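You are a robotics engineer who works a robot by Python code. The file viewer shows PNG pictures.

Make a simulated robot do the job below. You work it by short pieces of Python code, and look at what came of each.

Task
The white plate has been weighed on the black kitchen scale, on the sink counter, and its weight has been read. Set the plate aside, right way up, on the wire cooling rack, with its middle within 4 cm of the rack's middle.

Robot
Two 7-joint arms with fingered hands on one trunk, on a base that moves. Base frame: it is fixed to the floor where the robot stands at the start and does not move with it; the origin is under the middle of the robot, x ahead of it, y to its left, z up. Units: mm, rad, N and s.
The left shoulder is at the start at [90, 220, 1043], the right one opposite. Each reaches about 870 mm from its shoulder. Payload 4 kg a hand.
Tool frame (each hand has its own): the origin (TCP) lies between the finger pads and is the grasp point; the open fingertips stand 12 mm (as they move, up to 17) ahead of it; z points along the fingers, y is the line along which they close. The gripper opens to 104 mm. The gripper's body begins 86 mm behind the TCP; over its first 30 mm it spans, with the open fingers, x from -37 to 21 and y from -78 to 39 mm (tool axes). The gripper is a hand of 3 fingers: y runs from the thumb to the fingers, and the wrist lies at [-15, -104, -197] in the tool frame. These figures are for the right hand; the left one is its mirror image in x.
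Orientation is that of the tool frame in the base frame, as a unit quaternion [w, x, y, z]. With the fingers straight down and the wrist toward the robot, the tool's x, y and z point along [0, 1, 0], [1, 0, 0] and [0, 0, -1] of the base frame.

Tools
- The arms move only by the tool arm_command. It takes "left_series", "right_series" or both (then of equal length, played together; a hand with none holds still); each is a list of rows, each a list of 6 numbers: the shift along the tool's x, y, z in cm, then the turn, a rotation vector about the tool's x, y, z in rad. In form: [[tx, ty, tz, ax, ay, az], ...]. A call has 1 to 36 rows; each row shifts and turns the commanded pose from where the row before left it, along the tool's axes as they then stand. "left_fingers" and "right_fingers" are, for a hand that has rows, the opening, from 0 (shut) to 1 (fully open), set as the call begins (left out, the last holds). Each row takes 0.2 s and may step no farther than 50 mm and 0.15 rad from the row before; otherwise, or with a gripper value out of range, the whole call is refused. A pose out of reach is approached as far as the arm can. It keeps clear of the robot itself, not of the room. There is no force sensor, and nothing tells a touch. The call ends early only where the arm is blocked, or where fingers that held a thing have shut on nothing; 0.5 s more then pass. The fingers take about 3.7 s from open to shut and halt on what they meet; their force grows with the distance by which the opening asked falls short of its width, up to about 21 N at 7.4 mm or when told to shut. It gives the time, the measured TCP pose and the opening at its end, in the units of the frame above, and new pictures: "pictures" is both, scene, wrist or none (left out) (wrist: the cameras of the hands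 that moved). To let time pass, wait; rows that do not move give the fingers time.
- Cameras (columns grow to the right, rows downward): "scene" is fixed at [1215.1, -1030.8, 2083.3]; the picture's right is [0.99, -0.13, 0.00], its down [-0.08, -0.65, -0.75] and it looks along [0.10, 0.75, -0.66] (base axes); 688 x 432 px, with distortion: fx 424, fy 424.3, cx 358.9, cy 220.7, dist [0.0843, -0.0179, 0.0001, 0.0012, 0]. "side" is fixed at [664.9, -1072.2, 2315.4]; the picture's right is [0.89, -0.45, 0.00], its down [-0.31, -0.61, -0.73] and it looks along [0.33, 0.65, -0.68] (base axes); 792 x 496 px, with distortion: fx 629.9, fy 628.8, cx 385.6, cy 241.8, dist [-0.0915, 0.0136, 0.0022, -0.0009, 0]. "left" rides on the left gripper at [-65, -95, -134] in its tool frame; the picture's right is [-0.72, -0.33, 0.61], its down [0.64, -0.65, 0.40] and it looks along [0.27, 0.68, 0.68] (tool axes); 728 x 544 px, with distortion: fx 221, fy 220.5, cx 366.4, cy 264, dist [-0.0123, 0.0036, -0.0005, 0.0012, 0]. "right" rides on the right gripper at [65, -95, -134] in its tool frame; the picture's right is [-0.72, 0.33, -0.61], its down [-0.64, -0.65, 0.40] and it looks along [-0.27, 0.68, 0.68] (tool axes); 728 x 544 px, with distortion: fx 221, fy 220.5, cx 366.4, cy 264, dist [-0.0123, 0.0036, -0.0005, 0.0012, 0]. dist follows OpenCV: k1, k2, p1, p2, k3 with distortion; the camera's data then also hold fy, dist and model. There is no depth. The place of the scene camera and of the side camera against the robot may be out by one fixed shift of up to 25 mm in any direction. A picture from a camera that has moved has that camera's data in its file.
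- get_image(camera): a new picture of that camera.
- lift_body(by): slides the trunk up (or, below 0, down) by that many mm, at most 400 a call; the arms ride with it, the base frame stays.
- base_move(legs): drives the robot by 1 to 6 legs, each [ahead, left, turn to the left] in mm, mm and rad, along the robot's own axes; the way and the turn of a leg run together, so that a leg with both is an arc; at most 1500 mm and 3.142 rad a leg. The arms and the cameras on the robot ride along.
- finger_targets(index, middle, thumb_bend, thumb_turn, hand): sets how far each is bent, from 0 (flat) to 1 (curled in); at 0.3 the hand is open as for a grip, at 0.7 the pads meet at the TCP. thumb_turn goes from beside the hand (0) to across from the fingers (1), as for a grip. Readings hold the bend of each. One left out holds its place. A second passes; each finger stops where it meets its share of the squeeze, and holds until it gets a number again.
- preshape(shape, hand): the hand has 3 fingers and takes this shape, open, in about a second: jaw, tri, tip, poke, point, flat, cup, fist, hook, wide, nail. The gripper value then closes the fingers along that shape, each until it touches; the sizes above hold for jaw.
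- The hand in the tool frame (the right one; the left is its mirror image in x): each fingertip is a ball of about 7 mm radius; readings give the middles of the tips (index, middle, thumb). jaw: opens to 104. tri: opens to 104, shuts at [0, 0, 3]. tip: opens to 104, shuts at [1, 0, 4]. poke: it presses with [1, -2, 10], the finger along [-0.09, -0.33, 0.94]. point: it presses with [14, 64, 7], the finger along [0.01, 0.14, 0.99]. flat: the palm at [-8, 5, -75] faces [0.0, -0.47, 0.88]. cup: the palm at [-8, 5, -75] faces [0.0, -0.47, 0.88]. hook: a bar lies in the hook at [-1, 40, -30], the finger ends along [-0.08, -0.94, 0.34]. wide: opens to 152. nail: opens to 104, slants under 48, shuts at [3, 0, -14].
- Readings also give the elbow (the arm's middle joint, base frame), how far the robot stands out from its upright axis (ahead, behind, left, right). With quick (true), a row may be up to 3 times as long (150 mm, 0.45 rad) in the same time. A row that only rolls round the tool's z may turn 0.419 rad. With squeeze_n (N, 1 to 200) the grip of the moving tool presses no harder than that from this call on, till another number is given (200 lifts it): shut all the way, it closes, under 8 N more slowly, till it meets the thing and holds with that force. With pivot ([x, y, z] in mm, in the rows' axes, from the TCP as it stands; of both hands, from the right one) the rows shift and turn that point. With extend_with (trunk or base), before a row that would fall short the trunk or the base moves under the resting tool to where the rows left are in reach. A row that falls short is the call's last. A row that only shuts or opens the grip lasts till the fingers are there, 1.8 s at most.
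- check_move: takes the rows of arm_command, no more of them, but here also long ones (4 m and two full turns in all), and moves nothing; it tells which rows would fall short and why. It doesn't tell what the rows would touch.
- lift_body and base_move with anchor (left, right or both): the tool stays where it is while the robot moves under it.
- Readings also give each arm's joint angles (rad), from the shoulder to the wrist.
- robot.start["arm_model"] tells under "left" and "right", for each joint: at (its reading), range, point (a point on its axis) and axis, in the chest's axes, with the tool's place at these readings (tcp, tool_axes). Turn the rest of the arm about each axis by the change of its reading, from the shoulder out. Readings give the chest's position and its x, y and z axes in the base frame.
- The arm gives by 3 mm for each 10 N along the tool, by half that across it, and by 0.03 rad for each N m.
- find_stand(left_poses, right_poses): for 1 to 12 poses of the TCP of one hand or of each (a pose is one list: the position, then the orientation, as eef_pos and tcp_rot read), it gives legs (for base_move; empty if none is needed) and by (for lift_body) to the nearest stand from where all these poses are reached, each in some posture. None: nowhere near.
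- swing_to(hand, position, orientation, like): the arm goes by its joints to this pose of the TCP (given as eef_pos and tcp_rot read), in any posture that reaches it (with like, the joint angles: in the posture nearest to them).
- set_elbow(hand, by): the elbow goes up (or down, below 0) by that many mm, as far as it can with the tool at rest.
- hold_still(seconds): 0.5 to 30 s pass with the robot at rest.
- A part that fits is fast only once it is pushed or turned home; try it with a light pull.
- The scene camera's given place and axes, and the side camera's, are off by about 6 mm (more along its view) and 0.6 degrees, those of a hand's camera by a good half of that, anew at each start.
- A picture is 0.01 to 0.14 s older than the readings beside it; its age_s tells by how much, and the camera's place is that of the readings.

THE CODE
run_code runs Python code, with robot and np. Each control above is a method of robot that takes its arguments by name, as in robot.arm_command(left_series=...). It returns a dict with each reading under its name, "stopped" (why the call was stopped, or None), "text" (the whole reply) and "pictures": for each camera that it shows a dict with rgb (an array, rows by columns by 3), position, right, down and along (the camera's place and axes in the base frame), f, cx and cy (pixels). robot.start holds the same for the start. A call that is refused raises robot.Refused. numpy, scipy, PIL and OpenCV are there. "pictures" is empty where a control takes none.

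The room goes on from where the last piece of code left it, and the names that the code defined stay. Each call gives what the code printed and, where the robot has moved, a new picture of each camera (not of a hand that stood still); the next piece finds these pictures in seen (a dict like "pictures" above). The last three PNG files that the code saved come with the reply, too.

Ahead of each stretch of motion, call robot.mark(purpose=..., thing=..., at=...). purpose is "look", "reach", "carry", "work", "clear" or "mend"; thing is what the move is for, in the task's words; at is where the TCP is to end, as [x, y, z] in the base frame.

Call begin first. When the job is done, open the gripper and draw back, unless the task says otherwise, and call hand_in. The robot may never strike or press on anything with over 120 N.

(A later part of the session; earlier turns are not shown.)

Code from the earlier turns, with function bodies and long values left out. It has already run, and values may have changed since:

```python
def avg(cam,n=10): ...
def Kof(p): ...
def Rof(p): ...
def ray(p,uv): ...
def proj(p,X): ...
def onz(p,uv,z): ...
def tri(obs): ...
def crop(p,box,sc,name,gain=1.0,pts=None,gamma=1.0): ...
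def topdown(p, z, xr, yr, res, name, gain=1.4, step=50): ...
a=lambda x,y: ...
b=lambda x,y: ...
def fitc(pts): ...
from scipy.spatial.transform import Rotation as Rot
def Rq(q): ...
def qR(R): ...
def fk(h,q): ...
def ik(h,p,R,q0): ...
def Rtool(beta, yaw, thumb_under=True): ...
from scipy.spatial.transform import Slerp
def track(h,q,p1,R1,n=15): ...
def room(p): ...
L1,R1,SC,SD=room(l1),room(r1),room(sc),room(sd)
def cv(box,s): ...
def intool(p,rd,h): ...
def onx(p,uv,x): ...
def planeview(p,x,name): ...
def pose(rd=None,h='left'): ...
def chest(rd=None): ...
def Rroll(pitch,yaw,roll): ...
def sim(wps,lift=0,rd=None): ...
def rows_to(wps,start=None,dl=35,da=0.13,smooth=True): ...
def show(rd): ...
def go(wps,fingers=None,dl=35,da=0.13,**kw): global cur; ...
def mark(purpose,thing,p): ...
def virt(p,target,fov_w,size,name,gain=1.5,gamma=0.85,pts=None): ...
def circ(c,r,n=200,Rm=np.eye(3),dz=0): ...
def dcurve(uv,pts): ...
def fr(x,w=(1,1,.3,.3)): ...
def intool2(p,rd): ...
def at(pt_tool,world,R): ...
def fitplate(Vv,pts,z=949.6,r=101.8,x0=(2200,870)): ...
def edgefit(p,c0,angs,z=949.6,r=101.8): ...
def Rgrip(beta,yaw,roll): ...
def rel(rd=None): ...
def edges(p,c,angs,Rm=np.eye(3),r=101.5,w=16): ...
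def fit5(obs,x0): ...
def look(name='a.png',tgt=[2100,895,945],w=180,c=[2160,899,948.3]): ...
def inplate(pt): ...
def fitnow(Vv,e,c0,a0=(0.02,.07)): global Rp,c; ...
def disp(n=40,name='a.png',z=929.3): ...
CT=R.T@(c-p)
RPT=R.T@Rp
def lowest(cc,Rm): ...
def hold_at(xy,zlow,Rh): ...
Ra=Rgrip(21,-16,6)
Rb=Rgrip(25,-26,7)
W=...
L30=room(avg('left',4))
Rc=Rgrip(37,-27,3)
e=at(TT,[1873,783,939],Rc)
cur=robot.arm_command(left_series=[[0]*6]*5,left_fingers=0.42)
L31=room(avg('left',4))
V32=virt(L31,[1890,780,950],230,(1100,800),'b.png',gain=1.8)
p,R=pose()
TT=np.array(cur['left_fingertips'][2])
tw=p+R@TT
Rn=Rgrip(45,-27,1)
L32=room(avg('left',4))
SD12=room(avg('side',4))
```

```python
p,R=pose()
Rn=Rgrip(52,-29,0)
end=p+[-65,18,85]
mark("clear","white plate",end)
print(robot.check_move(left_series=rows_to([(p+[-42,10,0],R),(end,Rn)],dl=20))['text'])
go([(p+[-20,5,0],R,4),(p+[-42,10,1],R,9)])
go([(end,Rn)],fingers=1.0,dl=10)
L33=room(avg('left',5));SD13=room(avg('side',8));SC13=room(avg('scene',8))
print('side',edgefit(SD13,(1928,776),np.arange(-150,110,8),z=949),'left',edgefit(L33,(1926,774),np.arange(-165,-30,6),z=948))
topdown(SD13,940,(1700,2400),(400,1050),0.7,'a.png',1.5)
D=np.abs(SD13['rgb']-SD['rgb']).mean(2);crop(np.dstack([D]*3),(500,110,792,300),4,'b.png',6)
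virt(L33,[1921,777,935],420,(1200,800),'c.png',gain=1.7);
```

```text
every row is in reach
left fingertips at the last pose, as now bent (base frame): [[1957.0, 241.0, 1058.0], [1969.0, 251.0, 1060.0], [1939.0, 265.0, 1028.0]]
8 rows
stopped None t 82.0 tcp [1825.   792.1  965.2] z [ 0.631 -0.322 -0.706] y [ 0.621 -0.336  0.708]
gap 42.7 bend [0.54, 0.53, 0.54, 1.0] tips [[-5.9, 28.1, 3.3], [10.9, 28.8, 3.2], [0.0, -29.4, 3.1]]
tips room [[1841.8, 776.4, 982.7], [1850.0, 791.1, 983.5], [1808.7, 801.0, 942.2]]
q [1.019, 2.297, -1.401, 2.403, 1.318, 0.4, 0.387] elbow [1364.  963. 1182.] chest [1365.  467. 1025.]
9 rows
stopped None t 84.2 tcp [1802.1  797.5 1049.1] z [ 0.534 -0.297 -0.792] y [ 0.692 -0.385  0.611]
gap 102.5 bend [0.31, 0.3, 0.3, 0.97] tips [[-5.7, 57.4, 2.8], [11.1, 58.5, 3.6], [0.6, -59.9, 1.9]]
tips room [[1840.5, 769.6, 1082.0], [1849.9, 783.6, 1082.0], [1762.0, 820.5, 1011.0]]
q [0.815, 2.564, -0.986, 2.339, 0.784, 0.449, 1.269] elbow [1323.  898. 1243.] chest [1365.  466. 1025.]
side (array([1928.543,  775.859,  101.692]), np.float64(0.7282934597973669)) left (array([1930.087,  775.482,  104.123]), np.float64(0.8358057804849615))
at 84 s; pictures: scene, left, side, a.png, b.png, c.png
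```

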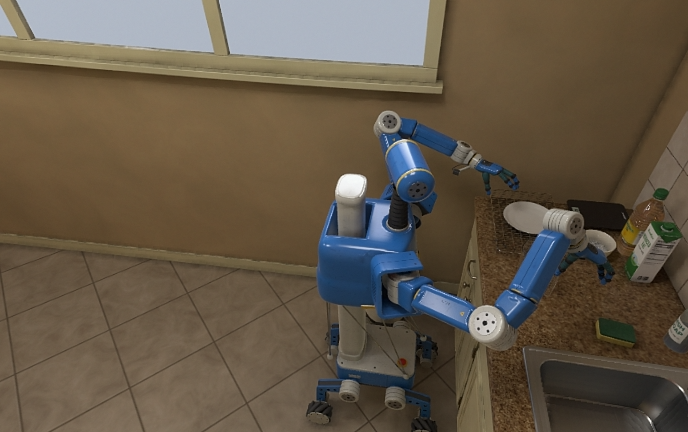

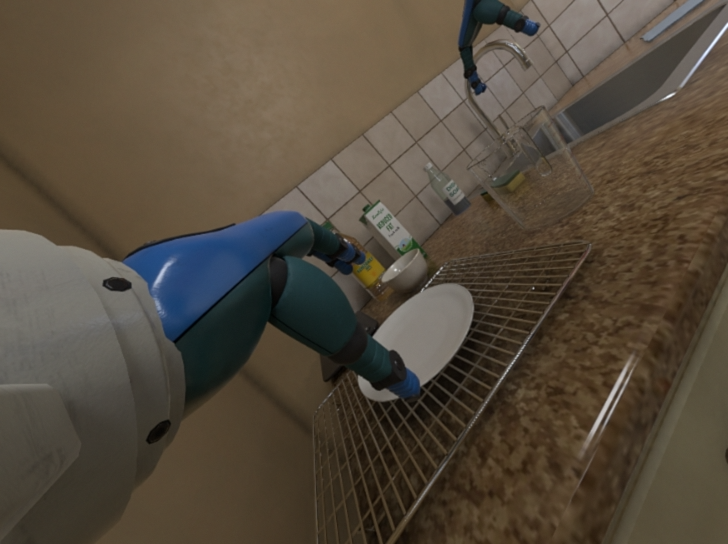

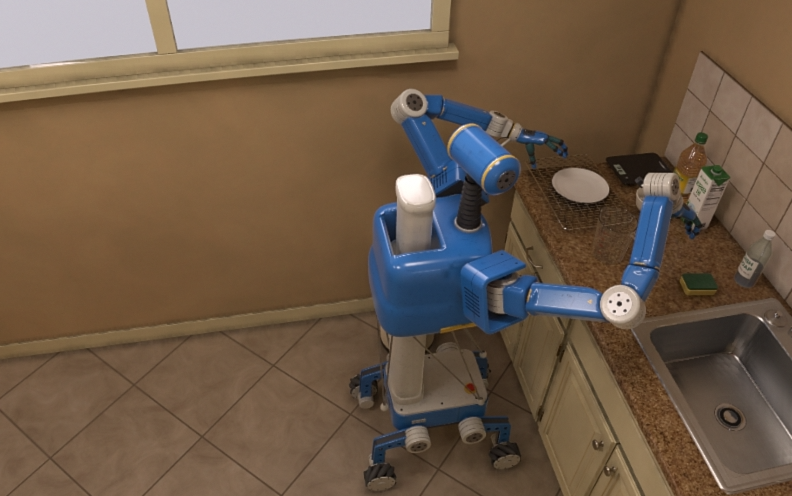

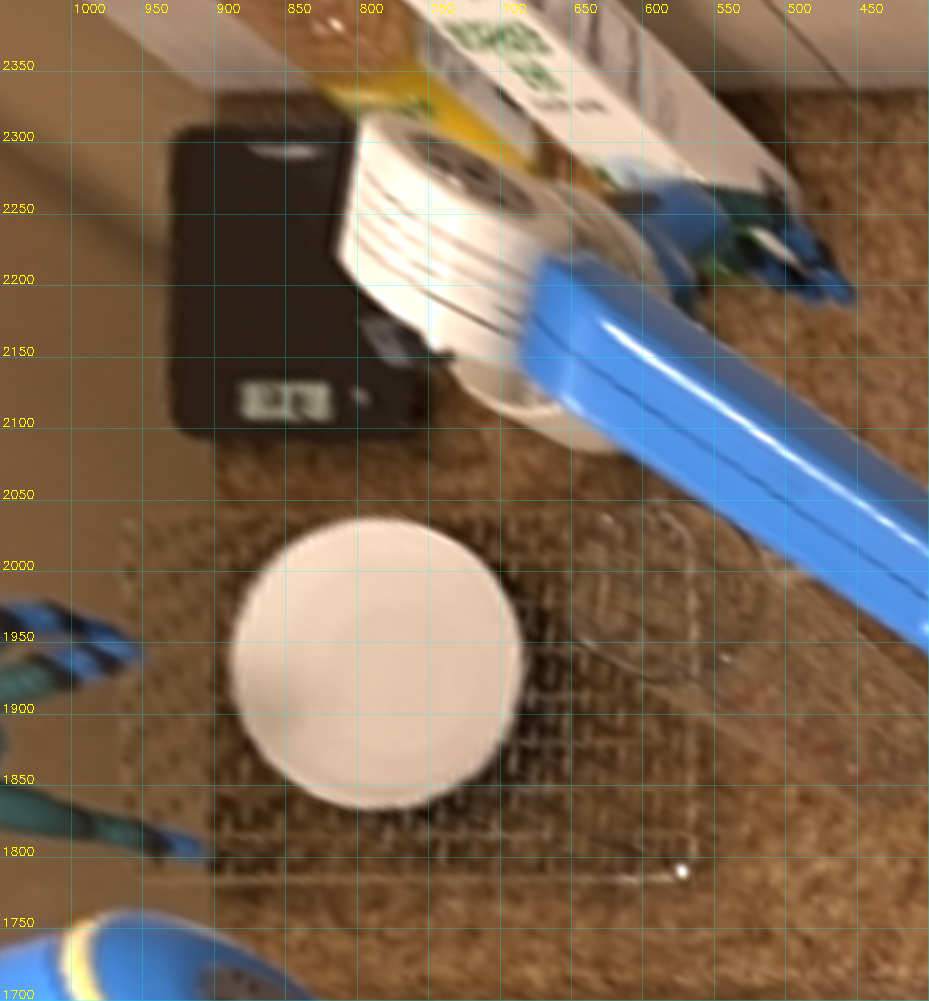

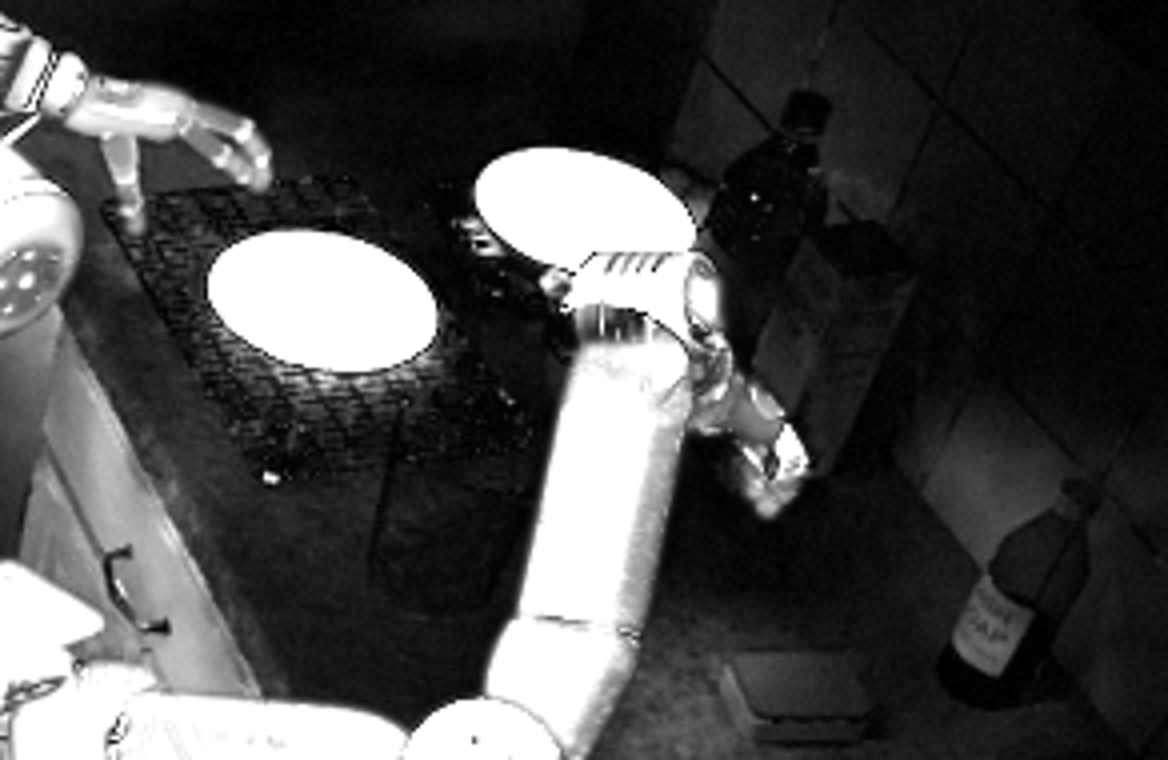

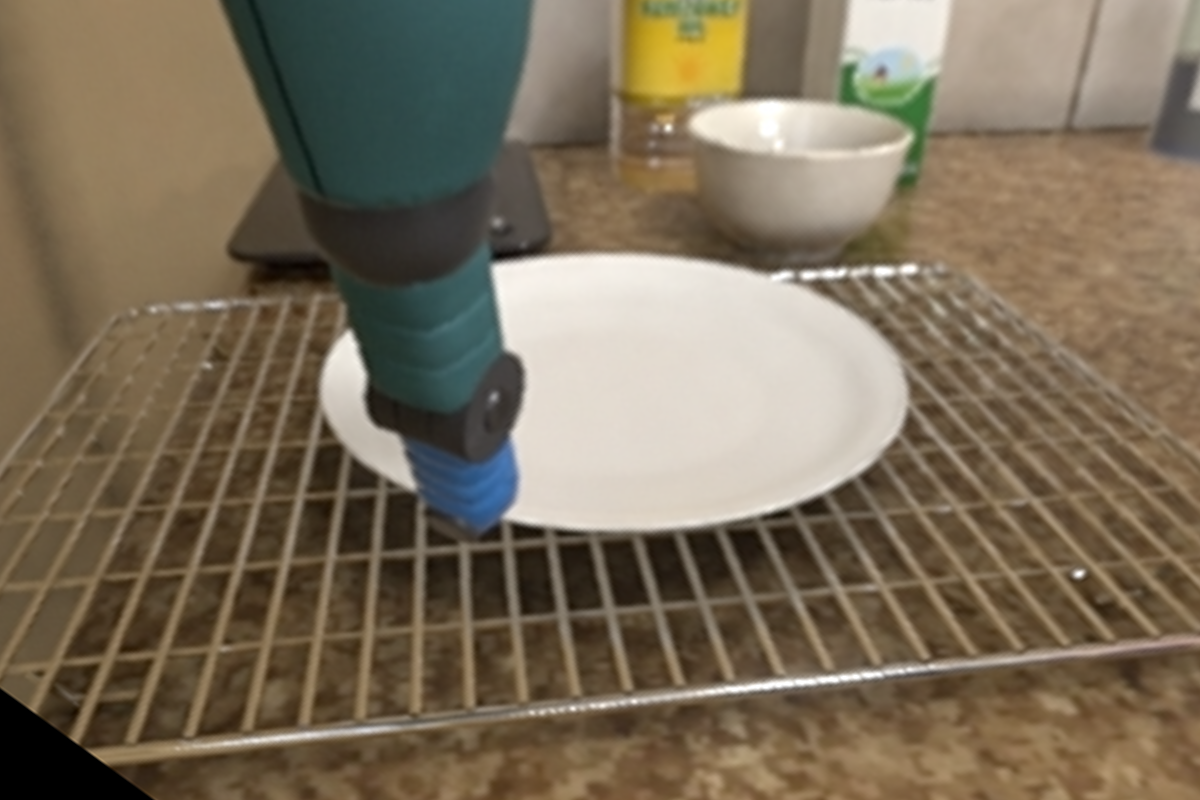

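Request:
hand_in()

```text
Handed in.
```

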